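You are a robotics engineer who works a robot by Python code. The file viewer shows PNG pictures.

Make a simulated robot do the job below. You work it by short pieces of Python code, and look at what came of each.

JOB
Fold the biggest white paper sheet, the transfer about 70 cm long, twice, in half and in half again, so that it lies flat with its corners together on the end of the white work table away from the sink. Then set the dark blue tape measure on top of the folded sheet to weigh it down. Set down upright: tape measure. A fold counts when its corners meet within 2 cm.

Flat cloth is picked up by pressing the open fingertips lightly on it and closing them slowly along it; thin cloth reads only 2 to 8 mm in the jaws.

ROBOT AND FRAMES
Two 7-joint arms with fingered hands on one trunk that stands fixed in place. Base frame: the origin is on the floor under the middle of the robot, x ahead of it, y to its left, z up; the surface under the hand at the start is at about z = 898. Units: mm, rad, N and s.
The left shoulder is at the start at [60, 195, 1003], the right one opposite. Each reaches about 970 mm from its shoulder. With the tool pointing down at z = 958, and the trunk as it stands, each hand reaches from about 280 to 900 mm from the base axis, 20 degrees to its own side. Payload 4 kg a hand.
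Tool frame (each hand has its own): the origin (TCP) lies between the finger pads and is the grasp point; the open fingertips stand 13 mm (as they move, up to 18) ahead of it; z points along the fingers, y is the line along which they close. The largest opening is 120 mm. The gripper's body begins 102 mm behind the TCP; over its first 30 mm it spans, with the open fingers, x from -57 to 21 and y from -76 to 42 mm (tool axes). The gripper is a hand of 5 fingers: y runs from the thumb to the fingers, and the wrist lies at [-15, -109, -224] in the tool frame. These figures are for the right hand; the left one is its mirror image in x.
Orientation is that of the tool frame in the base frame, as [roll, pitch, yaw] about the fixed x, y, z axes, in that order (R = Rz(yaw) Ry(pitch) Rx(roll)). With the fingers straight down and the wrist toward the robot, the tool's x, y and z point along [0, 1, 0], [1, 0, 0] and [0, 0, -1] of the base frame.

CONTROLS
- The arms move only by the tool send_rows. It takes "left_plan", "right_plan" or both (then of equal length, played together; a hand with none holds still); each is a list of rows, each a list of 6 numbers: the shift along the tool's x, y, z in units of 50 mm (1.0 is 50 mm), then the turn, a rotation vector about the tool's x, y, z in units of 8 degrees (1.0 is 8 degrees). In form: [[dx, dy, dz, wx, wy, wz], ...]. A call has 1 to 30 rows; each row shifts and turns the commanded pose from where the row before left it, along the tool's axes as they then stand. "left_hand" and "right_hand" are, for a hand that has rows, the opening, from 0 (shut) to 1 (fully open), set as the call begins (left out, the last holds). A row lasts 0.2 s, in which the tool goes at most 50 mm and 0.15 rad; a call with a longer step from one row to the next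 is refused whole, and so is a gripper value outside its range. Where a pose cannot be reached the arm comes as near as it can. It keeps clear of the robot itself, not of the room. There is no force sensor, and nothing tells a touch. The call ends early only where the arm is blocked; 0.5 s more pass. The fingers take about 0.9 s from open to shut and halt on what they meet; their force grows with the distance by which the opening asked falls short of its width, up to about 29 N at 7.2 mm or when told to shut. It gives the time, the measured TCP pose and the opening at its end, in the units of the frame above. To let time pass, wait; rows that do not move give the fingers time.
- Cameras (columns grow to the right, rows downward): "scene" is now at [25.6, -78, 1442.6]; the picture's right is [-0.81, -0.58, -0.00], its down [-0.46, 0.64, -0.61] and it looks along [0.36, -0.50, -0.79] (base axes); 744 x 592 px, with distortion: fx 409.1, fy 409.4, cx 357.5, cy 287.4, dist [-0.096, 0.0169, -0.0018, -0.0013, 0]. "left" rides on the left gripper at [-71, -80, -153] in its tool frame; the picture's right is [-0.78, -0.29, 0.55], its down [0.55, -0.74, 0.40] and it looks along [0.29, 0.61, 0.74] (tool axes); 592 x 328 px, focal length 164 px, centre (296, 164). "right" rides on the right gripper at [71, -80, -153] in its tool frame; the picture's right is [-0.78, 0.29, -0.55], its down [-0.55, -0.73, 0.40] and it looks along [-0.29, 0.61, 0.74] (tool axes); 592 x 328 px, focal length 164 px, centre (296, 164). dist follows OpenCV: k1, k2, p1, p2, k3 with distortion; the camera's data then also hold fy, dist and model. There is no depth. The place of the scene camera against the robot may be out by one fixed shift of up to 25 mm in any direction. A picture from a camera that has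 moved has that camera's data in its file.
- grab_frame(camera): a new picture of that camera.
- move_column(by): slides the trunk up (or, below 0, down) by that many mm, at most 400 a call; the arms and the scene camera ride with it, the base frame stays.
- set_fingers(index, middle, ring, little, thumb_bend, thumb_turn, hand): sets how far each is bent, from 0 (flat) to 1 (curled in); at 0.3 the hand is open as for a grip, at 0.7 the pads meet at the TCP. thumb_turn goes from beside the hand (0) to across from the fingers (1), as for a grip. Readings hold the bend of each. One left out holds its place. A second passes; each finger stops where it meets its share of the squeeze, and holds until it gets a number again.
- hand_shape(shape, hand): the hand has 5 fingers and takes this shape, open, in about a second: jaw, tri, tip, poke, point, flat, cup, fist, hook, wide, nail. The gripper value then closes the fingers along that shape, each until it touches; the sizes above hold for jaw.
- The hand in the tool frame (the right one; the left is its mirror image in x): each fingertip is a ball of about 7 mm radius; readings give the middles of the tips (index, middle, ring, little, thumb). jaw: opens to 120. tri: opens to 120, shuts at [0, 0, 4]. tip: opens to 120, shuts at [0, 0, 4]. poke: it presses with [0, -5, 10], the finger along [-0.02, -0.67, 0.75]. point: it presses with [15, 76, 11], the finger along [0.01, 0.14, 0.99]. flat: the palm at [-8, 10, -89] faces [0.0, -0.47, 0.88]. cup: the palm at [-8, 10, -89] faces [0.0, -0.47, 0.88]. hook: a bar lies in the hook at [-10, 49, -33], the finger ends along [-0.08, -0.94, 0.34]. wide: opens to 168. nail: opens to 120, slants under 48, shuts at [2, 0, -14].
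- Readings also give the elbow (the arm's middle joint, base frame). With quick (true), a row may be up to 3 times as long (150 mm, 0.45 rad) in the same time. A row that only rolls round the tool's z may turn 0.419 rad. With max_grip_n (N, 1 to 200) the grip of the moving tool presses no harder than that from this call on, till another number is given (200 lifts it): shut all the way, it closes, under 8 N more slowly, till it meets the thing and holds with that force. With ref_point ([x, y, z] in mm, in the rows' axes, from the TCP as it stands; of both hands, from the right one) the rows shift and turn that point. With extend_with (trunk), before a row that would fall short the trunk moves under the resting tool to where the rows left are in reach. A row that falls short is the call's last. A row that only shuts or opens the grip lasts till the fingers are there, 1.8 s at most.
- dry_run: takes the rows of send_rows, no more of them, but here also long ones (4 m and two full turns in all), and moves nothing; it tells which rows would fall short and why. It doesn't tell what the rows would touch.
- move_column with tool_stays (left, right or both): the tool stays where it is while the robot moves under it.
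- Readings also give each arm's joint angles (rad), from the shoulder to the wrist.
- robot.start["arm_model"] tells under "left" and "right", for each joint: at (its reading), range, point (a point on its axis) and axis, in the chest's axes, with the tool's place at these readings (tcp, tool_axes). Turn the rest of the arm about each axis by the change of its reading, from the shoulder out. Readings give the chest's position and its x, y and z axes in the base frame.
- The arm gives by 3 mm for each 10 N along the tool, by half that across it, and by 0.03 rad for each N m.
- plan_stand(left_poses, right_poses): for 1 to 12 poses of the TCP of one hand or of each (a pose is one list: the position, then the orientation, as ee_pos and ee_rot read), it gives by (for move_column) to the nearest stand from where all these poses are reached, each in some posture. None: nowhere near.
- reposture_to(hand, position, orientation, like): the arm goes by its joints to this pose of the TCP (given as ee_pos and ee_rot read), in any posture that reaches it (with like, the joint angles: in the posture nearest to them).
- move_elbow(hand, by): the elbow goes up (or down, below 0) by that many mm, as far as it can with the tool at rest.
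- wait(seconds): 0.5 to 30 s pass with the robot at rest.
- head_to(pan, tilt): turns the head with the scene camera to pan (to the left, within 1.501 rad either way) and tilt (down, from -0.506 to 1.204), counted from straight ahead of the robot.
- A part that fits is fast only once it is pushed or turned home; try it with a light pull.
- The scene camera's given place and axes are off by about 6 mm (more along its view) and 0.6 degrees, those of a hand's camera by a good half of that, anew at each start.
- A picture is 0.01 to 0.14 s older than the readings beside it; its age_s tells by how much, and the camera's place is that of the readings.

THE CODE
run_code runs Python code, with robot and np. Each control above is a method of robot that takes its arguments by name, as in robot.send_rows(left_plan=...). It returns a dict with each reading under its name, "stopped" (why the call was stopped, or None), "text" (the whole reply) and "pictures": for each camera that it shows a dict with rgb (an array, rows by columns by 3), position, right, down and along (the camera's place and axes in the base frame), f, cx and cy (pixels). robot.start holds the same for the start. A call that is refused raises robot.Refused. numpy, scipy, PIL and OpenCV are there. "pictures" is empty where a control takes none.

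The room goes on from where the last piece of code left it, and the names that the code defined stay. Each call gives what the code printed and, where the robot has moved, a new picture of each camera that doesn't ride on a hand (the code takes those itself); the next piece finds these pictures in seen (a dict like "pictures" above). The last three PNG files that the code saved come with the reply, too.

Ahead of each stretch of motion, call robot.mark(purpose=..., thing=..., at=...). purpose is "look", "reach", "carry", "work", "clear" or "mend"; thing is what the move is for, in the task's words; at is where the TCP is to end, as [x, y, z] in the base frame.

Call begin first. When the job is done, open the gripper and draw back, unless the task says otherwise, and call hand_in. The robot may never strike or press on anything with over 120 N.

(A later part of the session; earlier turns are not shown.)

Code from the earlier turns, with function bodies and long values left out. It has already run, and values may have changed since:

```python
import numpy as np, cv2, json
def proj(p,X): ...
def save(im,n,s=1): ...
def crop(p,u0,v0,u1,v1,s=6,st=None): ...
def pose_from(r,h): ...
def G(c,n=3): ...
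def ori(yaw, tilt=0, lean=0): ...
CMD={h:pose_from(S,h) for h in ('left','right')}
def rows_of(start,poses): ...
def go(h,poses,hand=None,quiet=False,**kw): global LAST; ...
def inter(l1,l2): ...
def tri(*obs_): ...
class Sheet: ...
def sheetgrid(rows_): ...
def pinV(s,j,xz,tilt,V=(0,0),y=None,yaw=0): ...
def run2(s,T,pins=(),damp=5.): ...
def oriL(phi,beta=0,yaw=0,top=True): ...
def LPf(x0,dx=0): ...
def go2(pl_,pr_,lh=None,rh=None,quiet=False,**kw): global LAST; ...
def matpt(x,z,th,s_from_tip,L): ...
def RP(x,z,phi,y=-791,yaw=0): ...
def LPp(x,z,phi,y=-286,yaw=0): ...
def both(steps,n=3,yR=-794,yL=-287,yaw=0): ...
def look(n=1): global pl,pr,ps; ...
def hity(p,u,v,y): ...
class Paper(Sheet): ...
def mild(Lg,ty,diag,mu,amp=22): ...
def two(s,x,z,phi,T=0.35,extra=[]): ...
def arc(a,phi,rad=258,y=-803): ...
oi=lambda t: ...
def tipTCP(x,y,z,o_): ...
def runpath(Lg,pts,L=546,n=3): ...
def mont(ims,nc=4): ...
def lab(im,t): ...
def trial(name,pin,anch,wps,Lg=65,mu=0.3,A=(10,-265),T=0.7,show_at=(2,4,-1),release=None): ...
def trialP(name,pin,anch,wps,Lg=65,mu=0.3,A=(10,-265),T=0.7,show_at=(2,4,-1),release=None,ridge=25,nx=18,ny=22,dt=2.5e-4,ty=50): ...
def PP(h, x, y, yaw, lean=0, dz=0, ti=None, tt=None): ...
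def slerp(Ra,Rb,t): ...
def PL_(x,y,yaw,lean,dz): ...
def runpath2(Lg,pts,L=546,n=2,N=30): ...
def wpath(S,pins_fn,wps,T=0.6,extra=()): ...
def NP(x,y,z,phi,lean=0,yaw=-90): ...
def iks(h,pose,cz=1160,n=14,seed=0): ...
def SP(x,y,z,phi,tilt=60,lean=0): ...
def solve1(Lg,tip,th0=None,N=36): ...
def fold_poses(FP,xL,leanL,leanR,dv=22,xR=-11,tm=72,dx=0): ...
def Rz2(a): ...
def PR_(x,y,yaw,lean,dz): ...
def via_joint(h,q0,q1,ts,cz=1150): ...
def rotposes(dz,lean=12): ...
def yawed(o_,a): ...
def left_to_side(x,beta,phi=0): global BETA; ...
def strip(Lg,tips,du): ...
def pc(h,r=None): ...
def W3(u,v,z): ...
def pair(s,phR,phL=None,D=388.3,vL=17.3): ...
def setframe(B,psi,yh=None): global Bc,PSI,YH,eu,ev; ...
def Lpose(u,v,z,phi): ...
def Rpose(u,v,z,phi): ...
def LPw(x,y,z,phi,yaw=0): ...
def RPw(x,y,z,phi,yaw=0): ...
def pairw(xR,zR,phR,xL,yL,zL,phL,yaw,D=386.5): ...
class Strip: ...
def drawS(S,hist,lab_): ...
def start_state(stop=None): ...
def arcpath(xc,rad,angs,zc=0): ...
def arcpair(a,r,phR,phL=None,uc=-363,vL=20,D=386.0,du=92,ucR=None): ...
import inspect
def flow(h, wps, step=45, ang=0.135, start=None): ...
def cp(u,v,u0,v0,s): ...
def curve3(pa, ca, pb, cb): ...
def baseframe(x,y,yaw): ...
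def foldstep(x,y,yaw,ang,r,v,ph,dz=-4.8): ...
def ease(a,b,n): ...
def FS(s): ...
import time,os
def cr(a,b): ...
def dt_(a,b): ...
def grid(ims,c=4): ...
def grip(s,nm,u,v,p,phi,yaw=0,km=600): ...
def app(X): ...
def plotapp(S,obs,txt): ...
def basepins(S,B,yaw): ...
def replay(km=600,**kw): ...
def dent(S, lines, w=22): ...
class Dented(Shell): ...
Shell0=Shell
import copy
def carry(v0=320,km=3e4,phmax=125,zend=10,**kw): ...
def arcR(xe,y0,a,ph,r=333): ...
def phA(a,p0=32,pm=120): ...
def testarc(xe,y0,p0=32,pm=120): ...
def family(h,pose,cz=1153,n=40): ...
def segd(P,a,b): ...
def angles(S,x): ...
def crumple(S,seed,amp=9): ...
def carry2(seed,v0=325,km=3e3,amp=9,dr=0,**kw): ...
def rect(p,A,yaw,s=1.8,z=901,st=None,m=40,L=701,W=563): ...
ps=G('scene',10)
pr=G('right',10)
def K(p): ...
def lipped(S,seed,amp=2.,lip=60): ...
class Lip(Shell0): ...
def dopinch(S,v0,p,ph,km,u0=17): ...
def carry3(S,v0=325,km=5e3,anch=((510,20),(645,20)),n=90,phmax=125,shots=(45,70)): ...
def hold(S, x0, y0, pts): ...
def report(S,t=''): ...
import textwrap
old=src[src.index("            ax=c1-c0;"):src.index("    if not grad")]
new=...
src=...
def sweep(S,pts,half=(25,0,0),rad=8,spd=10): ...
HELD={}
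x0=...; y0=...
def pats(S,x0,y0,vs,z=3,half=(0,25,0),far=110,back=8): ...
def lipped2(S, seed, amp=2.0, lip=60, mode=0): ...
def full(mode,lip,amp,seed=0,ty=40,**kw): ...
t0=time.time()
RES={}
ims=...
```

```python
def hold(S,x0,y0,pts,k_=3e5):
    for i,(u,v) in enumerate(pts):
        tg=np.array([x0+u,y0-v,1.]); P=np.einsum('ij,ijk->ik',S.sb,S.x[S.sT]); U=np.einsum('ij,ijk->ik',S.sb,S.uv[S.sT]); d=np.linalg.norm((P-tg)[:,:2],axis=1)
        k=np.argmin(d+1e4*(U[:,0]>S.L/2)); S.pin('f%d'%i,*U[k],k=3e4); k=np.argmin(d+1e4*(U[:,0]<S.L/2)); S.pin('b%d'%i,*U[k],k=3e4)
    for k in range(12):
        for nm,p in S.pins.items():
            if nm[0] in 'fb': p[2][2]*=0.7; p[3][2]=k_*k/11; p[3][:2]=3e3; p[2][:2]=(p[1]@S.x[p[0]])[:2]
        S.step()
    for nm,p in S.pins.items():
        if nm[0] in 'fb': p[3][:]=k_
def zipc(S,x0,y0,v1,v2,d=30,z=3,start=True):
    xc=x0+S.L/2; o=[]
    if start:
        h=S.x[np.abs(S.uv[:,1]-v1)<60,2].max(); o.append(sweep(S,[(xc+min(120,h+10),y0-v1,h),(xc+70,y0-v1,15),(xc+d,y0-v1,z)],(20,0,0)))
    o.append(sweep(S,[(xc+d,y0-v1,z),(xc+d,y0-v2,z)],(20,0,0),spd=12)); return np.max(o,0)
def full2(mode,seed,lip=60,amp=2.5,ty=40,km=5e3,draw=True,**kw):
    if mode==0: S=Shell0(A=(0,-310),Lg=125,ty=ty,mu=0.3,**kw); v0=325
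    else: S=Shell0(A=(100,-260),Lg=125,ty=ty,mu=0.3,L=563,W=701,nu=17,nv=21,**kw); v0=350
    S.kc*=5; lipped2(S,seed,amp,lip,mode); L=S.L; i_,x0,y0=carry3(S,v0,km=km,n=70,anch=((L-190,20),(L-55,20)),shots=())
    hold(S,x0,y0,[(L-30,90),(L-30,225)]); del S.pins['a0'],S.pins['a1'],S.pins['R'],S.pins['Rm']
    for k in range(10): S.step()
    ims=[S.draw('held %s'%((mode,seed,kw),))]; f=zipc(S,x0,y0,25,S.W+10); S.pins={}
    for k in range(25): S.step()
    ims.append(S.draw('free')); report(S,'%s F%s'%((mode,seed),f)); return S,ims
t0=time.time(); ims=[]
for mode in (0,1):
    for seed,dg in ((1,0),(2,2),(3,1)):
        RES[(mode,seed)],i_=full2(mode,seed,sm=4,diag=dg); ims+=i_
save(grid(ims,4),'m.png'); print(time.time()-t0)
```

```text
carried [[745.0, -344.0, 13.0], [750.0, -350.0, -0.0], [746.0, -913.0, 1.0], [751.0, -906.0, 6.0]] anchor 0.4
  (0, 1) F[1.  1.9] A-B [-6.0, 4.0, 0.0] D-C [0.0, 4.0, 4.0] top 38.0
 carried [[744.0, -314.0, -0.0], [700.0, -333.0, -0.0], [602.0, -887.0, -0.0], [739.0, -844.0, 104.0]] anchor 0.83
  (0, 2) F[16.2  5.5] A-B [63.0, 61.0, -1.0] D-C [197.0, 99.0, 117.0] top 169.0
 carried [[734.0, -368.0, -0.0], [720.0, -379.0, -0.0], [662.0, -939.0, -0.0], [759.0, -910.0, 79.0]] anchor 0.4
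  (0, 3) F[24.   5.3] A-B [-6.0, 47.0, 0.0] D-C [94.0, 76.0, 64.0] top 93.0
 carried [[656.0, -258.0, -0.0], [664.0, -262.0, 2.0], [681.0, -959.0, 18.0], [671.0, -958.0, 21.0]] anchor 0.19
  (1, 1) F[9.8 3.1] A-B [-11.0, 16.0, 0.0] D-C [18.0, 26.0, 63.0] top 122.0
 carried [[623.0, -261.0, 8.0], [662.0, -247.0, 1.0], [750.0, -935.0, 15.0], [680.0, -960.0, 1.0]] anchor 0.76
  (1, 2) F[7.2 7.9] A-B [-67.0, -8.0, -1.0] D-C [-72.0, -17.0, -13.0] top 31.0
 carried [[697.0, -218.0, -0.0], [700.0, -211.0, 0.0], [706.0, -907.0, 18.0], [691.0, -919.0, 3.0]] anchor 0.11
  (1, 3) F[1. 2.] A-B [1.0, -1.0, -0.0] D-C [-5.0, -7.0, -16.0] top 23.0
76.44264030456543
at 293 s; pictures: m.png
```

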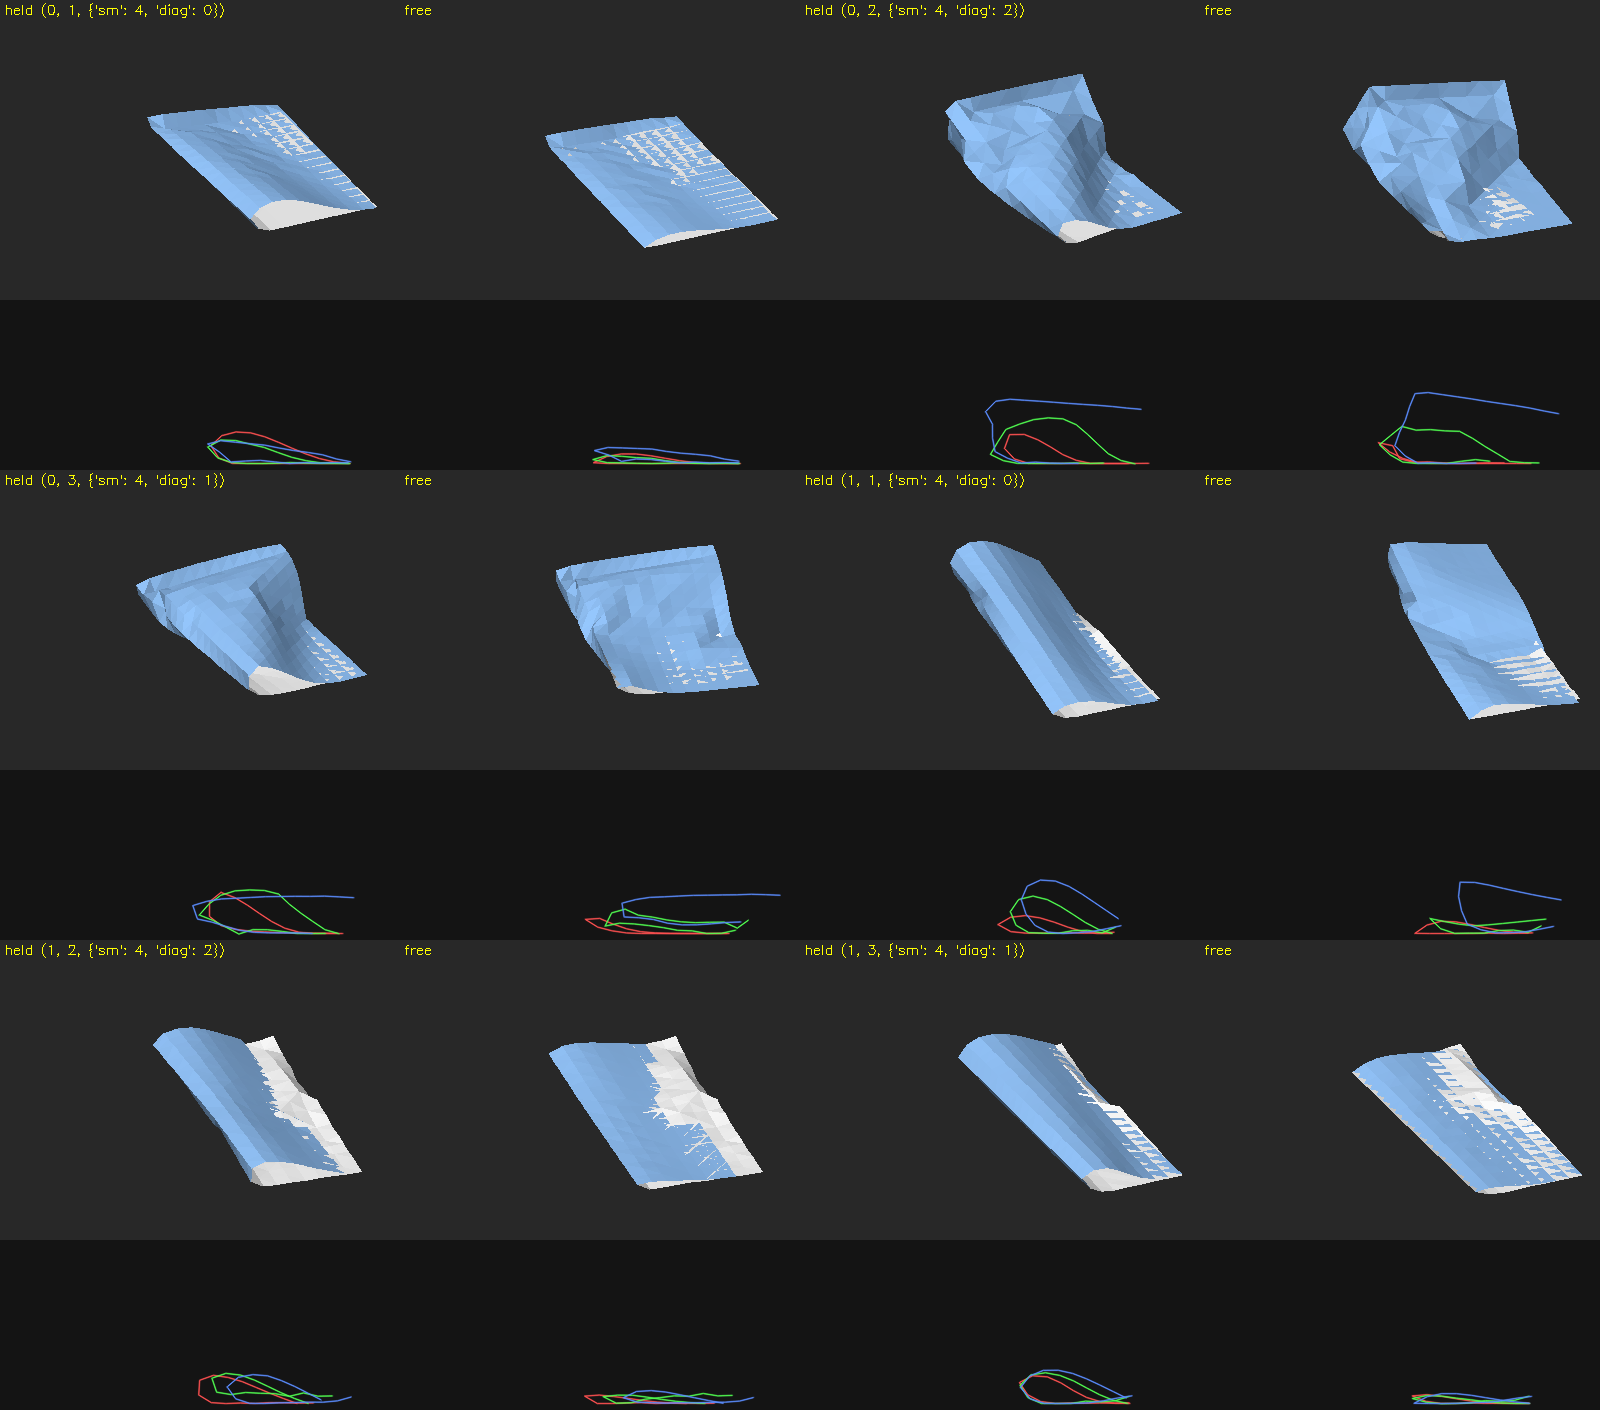

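```python
def midhinges(S): return np.where((np.abs(S.uv[S.H[:,2],0]-S.L/2)<1)&(np.abs(S.uv[S.H[:,3],0]-S.L/2)<1))[0]
def valley(S):
    x=np.c_[S.uv*[1,-1],0.1*np.abs(S.uv[:,0]-S.L/2)]; return np.sign(angles(S,x))
def full3(mode,seed,lip=60,amp=2.5,ty=40,km=5e3,pre=0,anch=None,v0=None,**kw):
    if mode==0: S=Shell0(A=(0,-310),Lg=125,ty=ty,mu=0.3,**kw); v0=v0 or 325
    else: S=Shell0(A=(100,-260),Lg=125,ty=ty,mu=0.3,L=563,W=701,nu=17,nv=21,**kw); v0=v0 or 350
    L=S.L; S.pin('a0',L-190,20); S.pin('a1',L-55,20); S.kc*=5; lipped2(S,seed,amp,lip,mode)
    if pre:
        m=midhinges(S); S.t0[m]=valley(S)[m]*np.radians(pre)
        for k in range(15): S.step()
    i_,x0,y0=carry3(S,v0,km=km,n=70,anch=anch or ((L-190,20),(L-55,20)),shots=())
    for k in list(S.pins):
        if k[0]=='a' and k!='a1': del S.pins[k]
    hold(S,x0,y0,[(L-30,90),(L-30,225)]); del S.pins['a1'],S.pins['R'],S.pins['Rm']
    for k in range(10): S.step()
    ims=[S.draw('held %s'%((mode,seed,pre,anch),))]; f=zipc(S,x0,y0,25,S.W+10); S.pins={}
    for k in range(25): S.step()
    ims.append(S.draw('free')); report(S,'%s F%s'%((mode,seed,pre,anch),f)); return S,ims
t0=time.time(); ims=[]
for seed,dg in ((2,2),(3,1)):
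    for kw in (dict(pre=45),dict(anch=((385,20),(520,20))),dict(v0=450)):
        S,i_=full3(0,seed,sm=4,diag=dg,**kw); ims+=i_
save(grid(ims,4),'m.png'); print(time.time()-t0)
```

```text
carried [[695.0, -309.0, 7.0], [701.0, -312.0, -0.0], [698.0, -875.0, -0.0], [703.0, -871.0, 7.0]] anchor 0.18
  (0, 2, 45, None) F[1.2 2.3] A-B [-2.0, 2.0, 0.0] D-C [1.0, 3.0, 8.0] top 37.0
 carried [[736.0, -311.0, -0.0], [698.0, -363.0, -0.0], [582.0, -914.0, 2.0], [744.0, -821.0, 141.0]] anchor 0.83
  (0, 2, 0, ((385, 20), (520, 20))) F[32.4  7.6] A-B [47.0, 68.0, 5.0] D-C [170.0, 149.0, 203.0] top 207.0
 carried [[784.0, -322.0, -0.0], [701.0, -307.0, -0.0], [720.0, -869.0, -0.0], [761.0, -817.0, 29.0]] anchor 1.02
  (0, 2, 0, None) F[10.3  4.8] A-B [138.0, -11.0, -0.0] D-C [166.0, 44.0, 116.0] top 134.0
 carried [[700.0, -311.0, -0.0], [701.0, -312.0, -0.0], [673.0, -870.0, 32.0], [682.0, -814.0, 163.0]] anchor 0.67
  (0, 3, 45, None) F[16.1  1.1] A-B [-1.0, 7.0, 0.0] D-C [35.0, -40.0, -127.0] top 138.0
 carried [[714.0, -311.0, -0.0], [701.0, -335.0, -0.0], [639.0, -895.0, 13.0], [735.0, -850.0, 96.0]] anchor 0.44
  (0, 3, 0, ((385, 20), (520, 20))) F[17.5  4.2] A-B [6.0, 10.0, 0.0] D-C [35.0, -20.0, -98.0] top 106.0
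 carried [[676.0, -312.0, -0.0], [700.0, -301.0, -0.0], [738.0, -856.0, 44.0], [729.0, -836.0, 78.0]] anchor 1.31
  (0, 3, 0, None) F[7.9 6.7] A-B [-9.0, 6.0, 49.0] D-C [44.0, -16.0, -97.0] top 150.0
71.34952020645142
at 293 s; pictures: m.png
```

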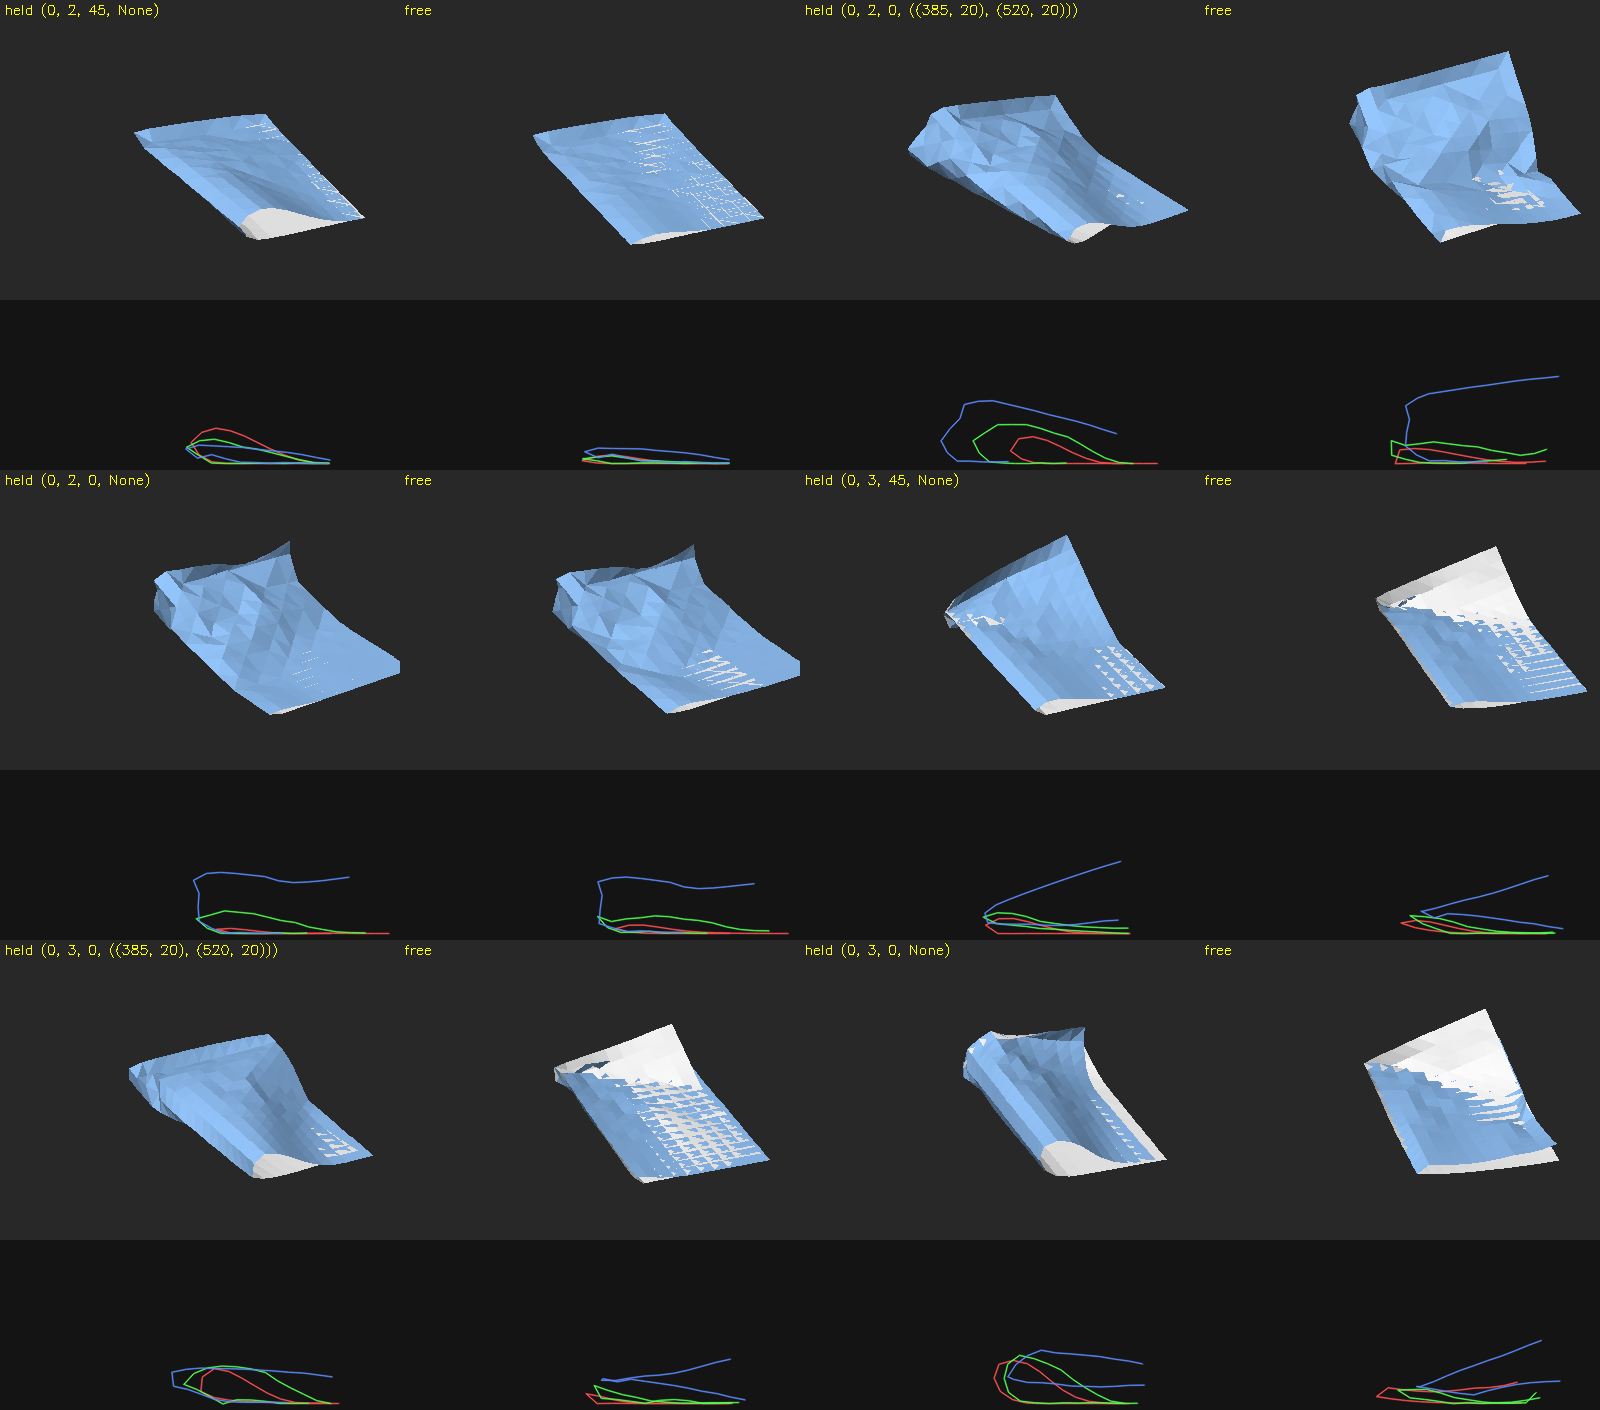

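```python
SA=np.array([-35,-546.]); SY=25.8
def SW(u,v): return SA+Rz2(SY)@[u,-v]
KN=np.array([-10,30,-14.])   # middle of the knuckle plate, right hand
def FI(x,y,yaw,z,tilt=0,lean=-10,h='right'):
    m=np.array([1,1,1]) if h=='right' else np.array([-1,1,1]); o_=ori(yaw,tilt,lean*m[0]); return (np.array([x,y,899+z])-o_@(KN*m),o_)
c=SW(362,535); print(c)
P=flow('right',[FI(380,-800,-40,150,tilt=8,lean=5),FI(*c,-64,60)],42,0.135)
r=robot.dry_run(right_plan=rows_of(CMD['right'],P)); print(len(P),r['text'][:200])
if 'every row' in r['text']:
    robot.mark(purpose='mend',thing='paper sheet: press the bent lip on its edge flat',at=[float(v) for v in FI(*c,-64,0)[0]])
    LAST=robot.hand_shape(shape='fist',hand='right'); print(LAST['right_fingertips'],LAST['right_bend'],LAST['right_width'])
    go('right',P); look(3); save(crop(ps,260,60,460,240,6,(20,200)),'s.png')
```

```text
[ 523.764  -870.1169]
10 every row is in reach
right fingertips at the last pose, as now bent (base frame): [[536.0, -866.0, 941.0], [502.0, -840.0, 999.0], [486.0, -845.0, 1006.0], [473.0, -850.0, 1011.0], [508.0, -809.0, 94
[[4.0, -8.5, -68.8], [-10.2, -11.9, -62.2], [-23.9, -13.8, -70.4], [-36.8, -13.1, -73.8], [24.3, 35.3, -22.8]] [0.99, 0.96, 0.98, 0.96, 0.96, 0.62] 0.1
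right t 299.2 pos [522.1, -838.2, 946.1] cmd [ 521.6 -837.8  946.9] rot err [ 0.37 -0.03  0.38] w 0.1 stopped None
  bend [1.0, 1.0, 1.0, 1.0, 0.97, 0.84] q [-1.763, -0.96, -2.131, 1.108, -1.517, 0.714, 0.983] elbow [147.0, -527.7, 1227.4] chest z 1153.1
  tips [[(510.5), (-835.6), (1014.4)], [(498.5), (-837.8), (1010.9)], [(483.8), (-842.8), (1015.5)], [(473.6), (-849.4), (1018.3)], [(552.2), (-858.2), (971.8)]]
at 299 s; pictures: scene, h.png, s.png
```

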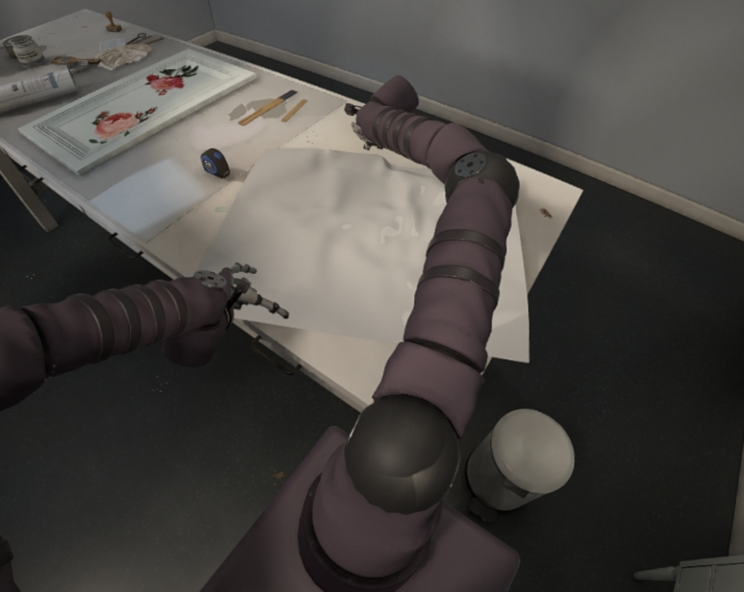

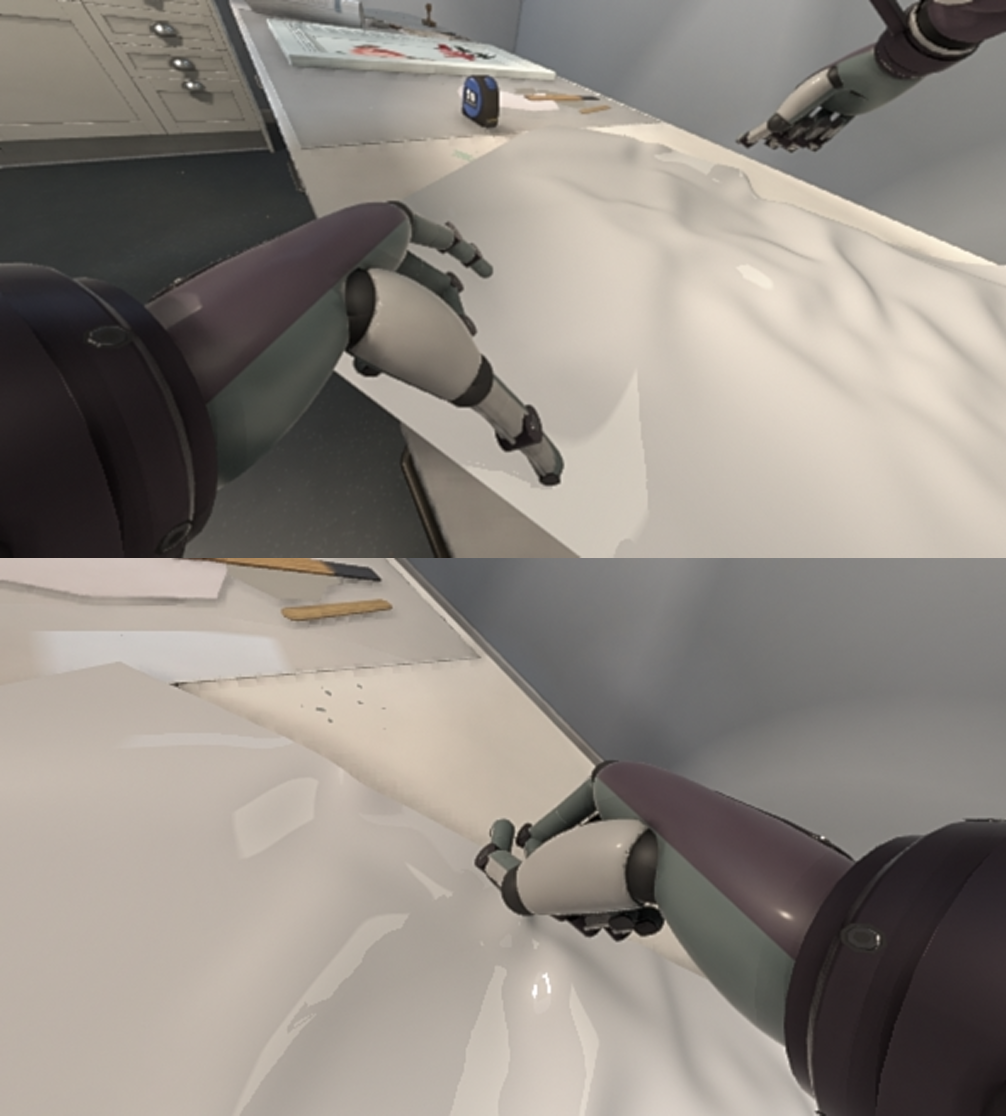

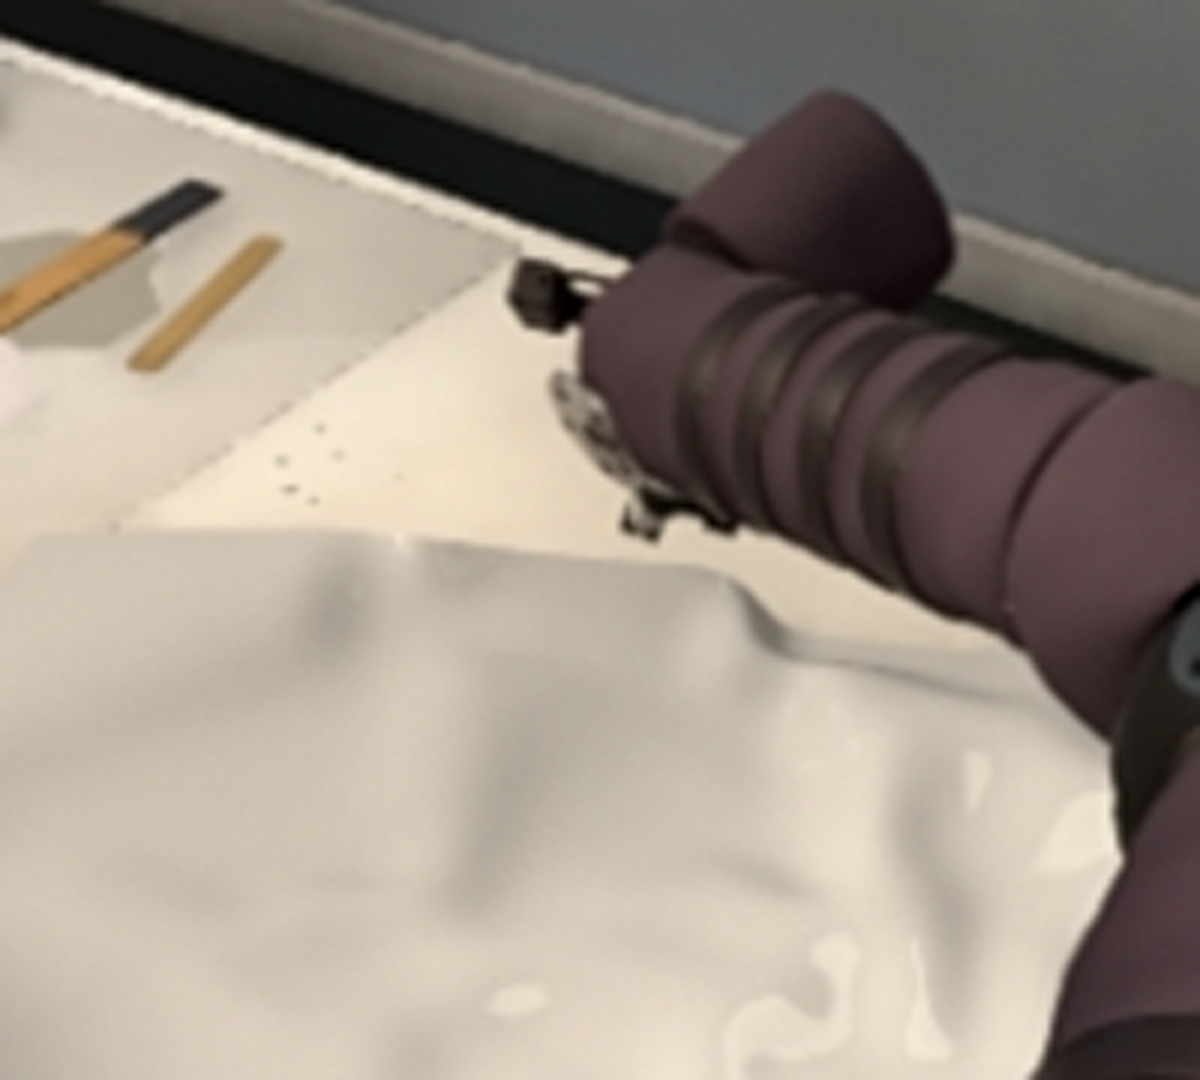

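```python
pl=G('left',8); save(crop(pl,415,0,592,125,8,(0,200)),'l.png'); save(crop(pr,250,90,450,260,6,(0,200)),'r.png')
p,Rr=pose_from(LAST,'right'); print(LAST['right_fingertips'])
for t in LAST['right_fingertips']+[[0,38,-22],[-10,38,-30],[-25,38,-35],[-40,38,-40],[-10,10,-35]]: print(t,((proj(pl,p+Rr@t)[0]-[415,0])*8).round(),((proj(pr,p+Rr@t)[0]-[250,90])*6).round())
```

```text
[[2.6, -7.9, -68.8], [-9.6, -11.1, -67.4], [-23.9, -13.0, -74.6], [-35.3, -11.5, -79.4], [22.7, 30.9, -22.3]]
[2.6, -7.9, -68.8] [432. 546.] [510. 582.]
[-9.6, -11.1, -67.4] [472. 577.] [565. 653.]
[-23.9, -13.0, -74.6] [556. 578.] [684. 707.]
[-35.3, -11.5, -79.4] [619. 580.] [775. 732.]
[22.7, 30.9, -22.3] [184. 646.] [277. 424.]
[0, 38, -22] [247. 678.] [379. 464.]
[-10, 38, -30] [302. 670.] [445. 477.]
[-25, 38, -35] [364. 679.] [521. 511.]
[-40, 38, -40] [428. 689.] [596. 544.]
[-10, 10, -35] [334. 676.] [434. 592.]
at 302 s; pictures: l.png, r.png
```

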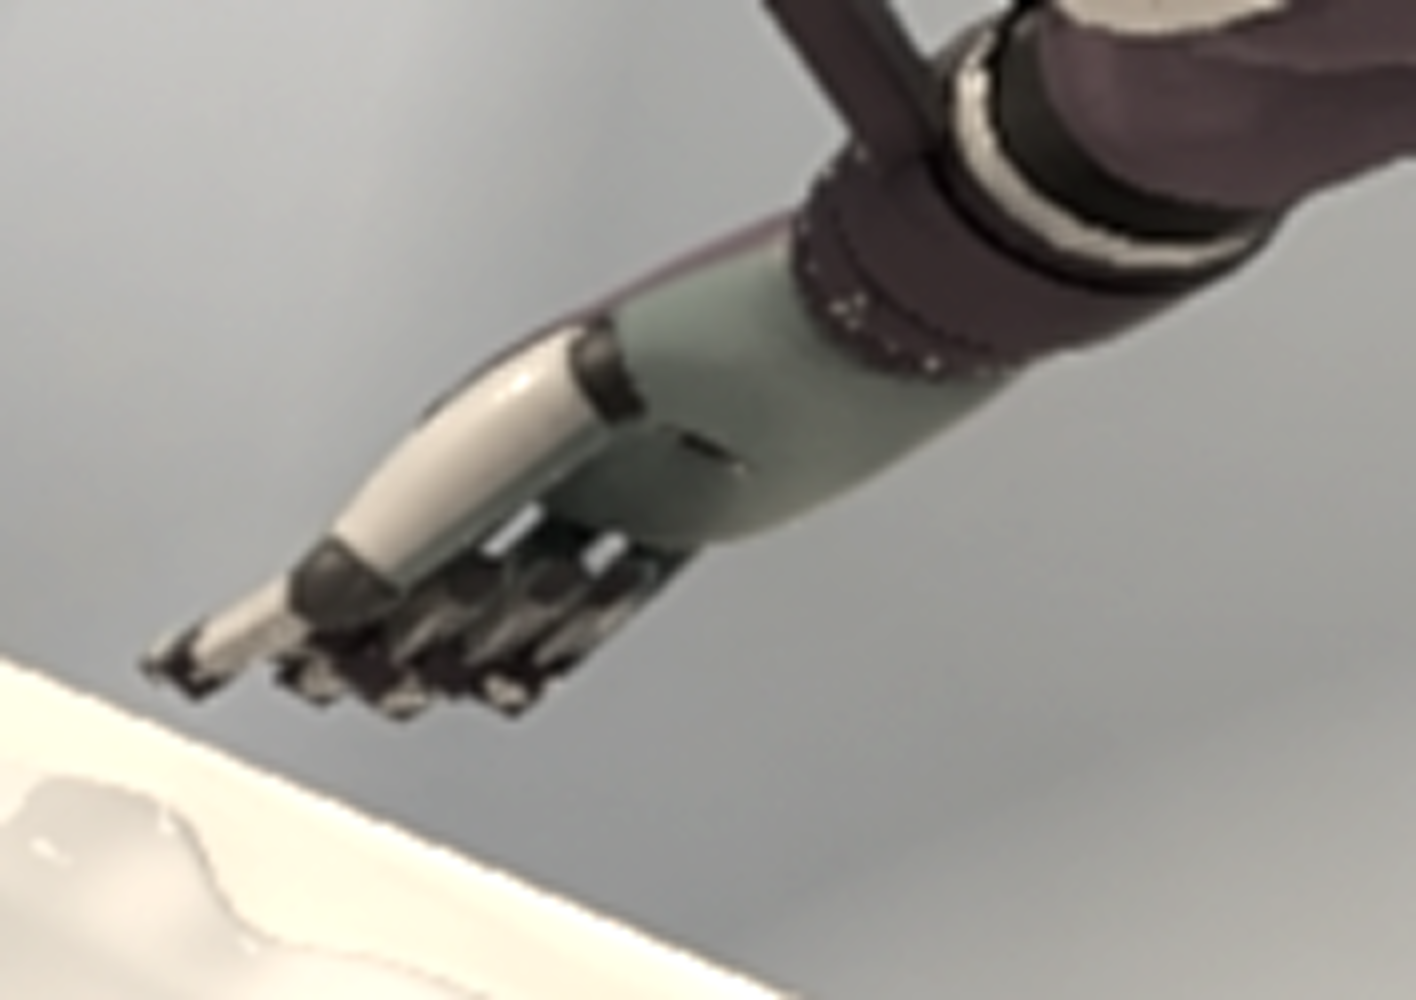

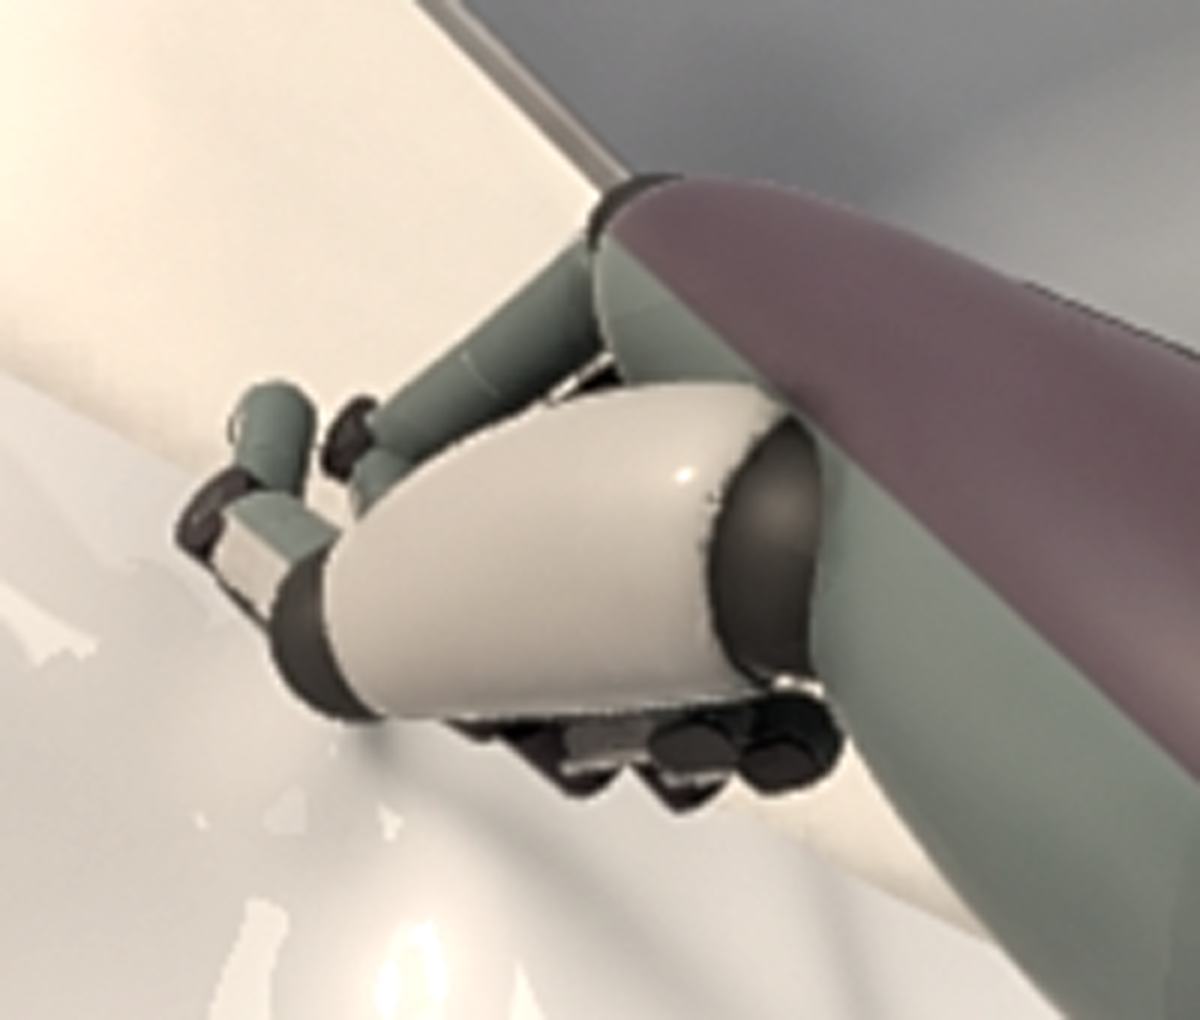

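```python
from scipy.optimize import least_squares
for yy in (5,20):
  for uv in [(184,650),(200,697),(320,706),(400,718),(515,715)]:
    f=lambda a:(proj(pl,p+Rr@[a[0],yy,a[1]])[0]-[415,0])*8+3.5-uv
    print(yy,uv,least_squares(f,[0,-30]).x.round(1))
for t in np.array(LAST['right_fingertips'])[4:]: print((proj(pl,p+Rr@t)[0]-[415,0])*8)
for uv,xx in [((350,440),4),((205,515),22),((575,780),-24),((685,795),-38)]:
    f=lambda a:(proj(pr,p+Rr@[xx,a[0],a[1]])[0]-[250,90])*6+2.5-uv
    print(uv,xx,least_squares(f,[10,-30]).x.round(1))
```

```text
5 (184, 650) [ 29.  -24.7]
5 (200, 697) [ 15.7 -17. ]
5 (320, 706) [-10.8 -28.5]
5 (400, 718) [-29.  -34.7]
5 (515, 715) [-49.6 -46.9]
20 (184, 650) [ 25.8 -23. ]
20 (200, 697) [ 12.1 -15. ]
20 (320, 706) [-15.2 -26.9]
20 (400, 718) [-33.8 -33.2]
20 (515, 715) [-55.  -45.8]
[184.3361 645.8517]
(350, 440) 4 [ 46.7 -13.4]
(205, 515) 22 [19.9 -1.5]
(575, 780) -24 [-19.8 -57. ]
(685, 795) -38 [-16.2 -63.6]
at 302 s; pictures: none, as the robot has not moved
```

```python
KN=np.array([-15,30,-27.])
def FI(x,y,yaw,z,tilt=0,lean=-24,h='right'):
    m=np.array([1,1,1]) if h=='right' else np.array([-1,1,1]); o_=ori(yaw,tilt,lean*m[0]); return (np.array([x,y,899+z])-o_@(KN*m),o_)
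c=SW(365,542)
P=flow('right',[FI(*c,-64,35)],25,0.1)+[FI(*c,-64,z) for z in (20,10,4,0)]
r=robot.dry_run(right_plan=rows_of(CMD['right'],P)); print(len(P),r['text'][:100])
if 'every row' in r['text']:
    go('right',P); look(3); save(crop(pl,370,40,592,170,6,(40,215)),'l.png')
```

```text
7 every row is in reach
right fingertips at the last pose, as now bent (base frame): [[512.0, -841.0, 
right t 305.6 pos [540.8, -837.4, 880.0] cmd [ 538.5 -837.3  880.4] rot err [-0.13 -0.11  0.09] w 0.1 stopped None
  bend [1.0, 1.0, 1.0, 1.0, 0.98, 0.84] q [-1.703, -1.122, -2.066, 1.061, -1.473, 0.499, 0.946] elbow [136.9, -541.9, 1172.3] chest z 1153.1
  tips [[(514.4), (-841.3), (943.9)], [(503.1), (-843.6), (939.8)], [(488.2), (-848.3), (938.5)], [(477.8), (-855.1), (938.3)], [(564.8), (-860.1), (909.6)]]
at 306 s; pictures: scene, h.png, l.png
```

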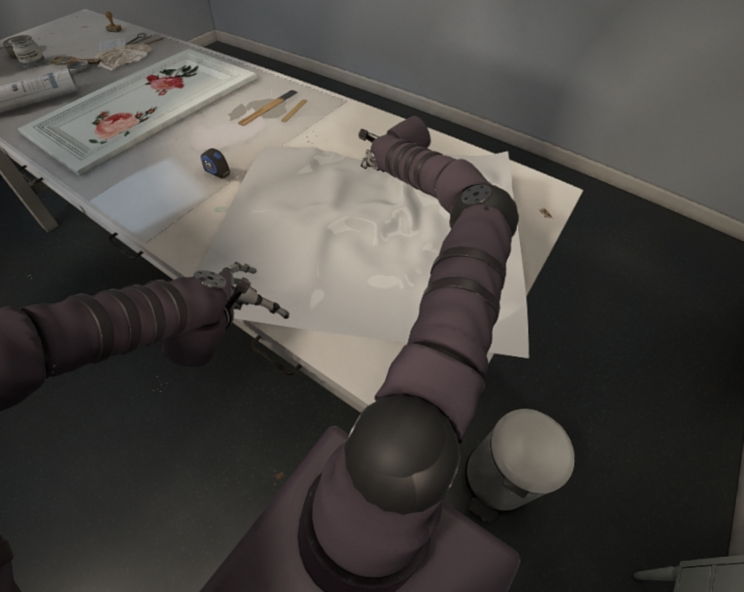

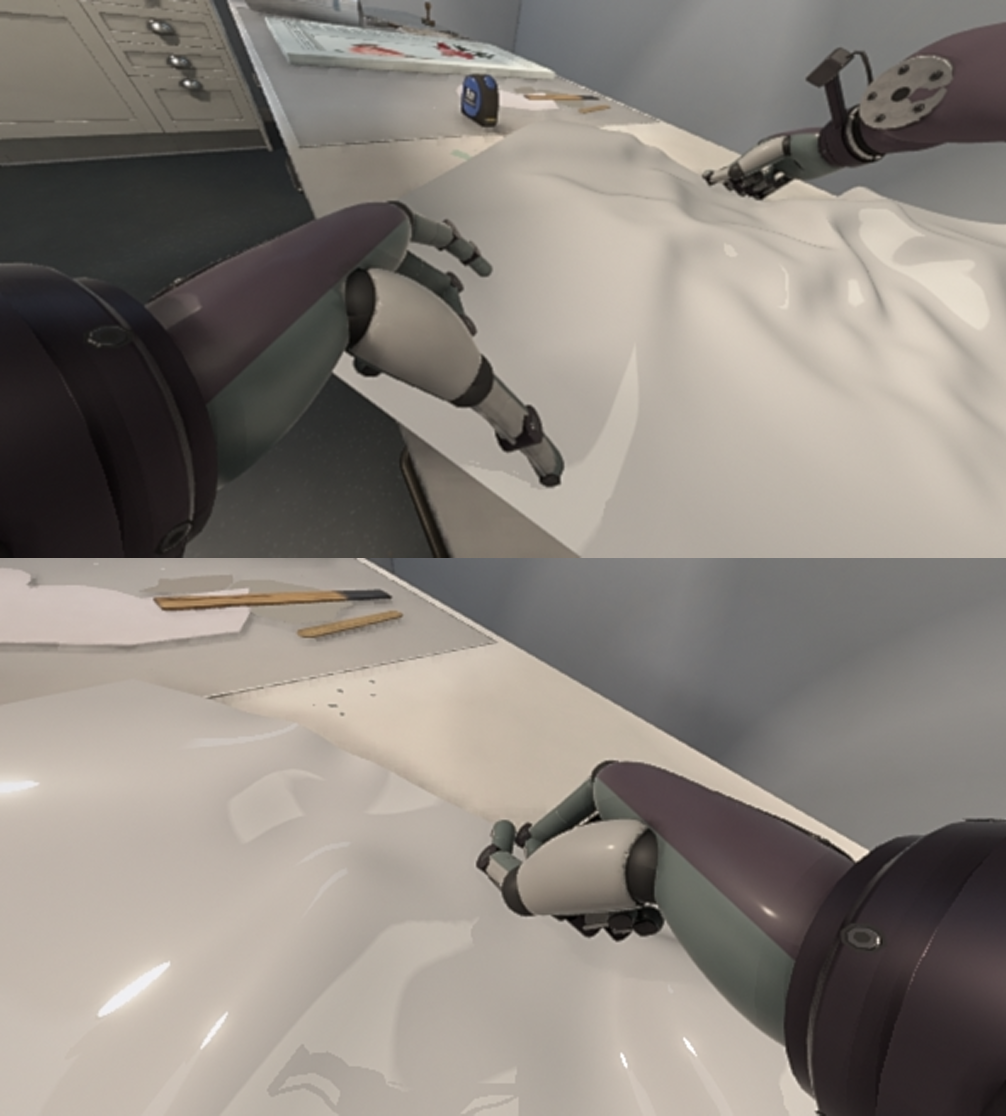

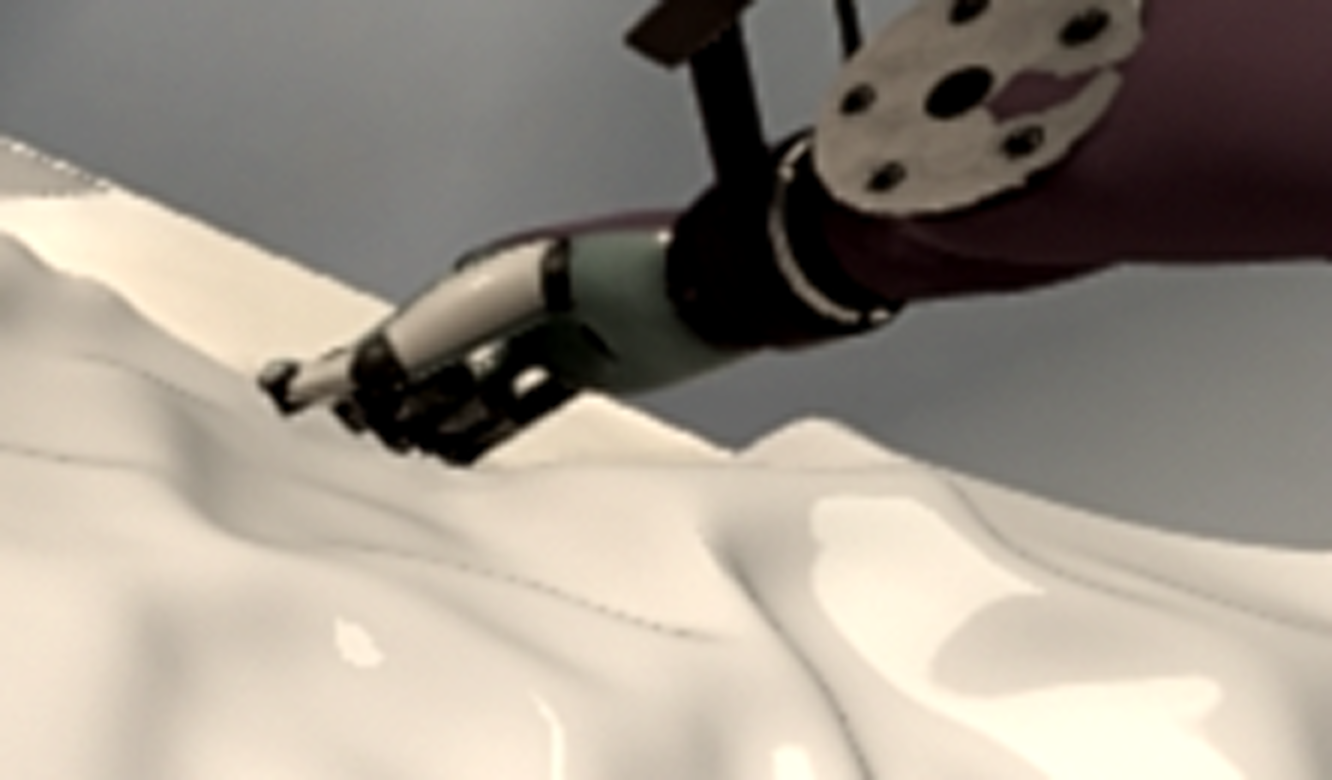

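```python
go('right',[FI(*SW(360,536),-64,-4)])
P=[FI(*SW(360-300*s,536-12*min(1,s*3)),-64-8*s,-4) for s in ease(0,1,14)]
r=robot.dry_run(right_plan=rows_of(CMD['right'],P)); print(len(P),r['text'][:100])
if 'every row' in r['text']:
    go('right',P); look(3); save(crop(pl,370,40,592,200,6,(40,215)),'l.png')
```

```text
right t 309.1 pos [533.1, -834.7, 879.2] cmd [ 531.4 -834.1  876.4] rot err [-0.34 -0.39 -0.22] w 0.1 stopped None
  bend [1.0, 1.0, 1.0, 1.0, 0.98, 0.84] q [-1.679, -1.105, -2.082, 1.108, -1.499, 0.475, 0.986] elbow [130.4, -542.6, 1179.8] chest z 1153.2
  tips [[(506.8), (-838.3), (943.2)], [(496.2), (-841.8), (938.8)], [(480.7), (-845.4), (937.9)], [(470.3), (-852.2), (937.7)], [(557.3), (-857.1), (908.9)]]
14 every row is in reach
right fingertips at the last pose, as now bent (base frame): [[234.0, -956.0, 
right t 312.3 pos [262.0, -956.4, 879.1] cmd [ 261.3 -955.5  876.4] rot err [-0.28 -0.56 -0.36] w 0.1 stopped None
  bend [1.0, 1.0, 1.0, 1.0, 0.98, 0.84] q [-1.286, -1.197, -1.756, 0.935, -1.192, 0.625, 0.36] elbow [1.3, -544.8, 1156.3] chest z 1152.8
  tips [[(235.7), (-956.3), (943.2)], [(224.8), (-957.0), (938.4)], [(208.9), (-958.9), (939.1)], [(197.5), (-965.1), (937.8)], [(283.0), (-981.8), (908.8)]]
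at 313 s; pictures: scene, h.png, l.png
```

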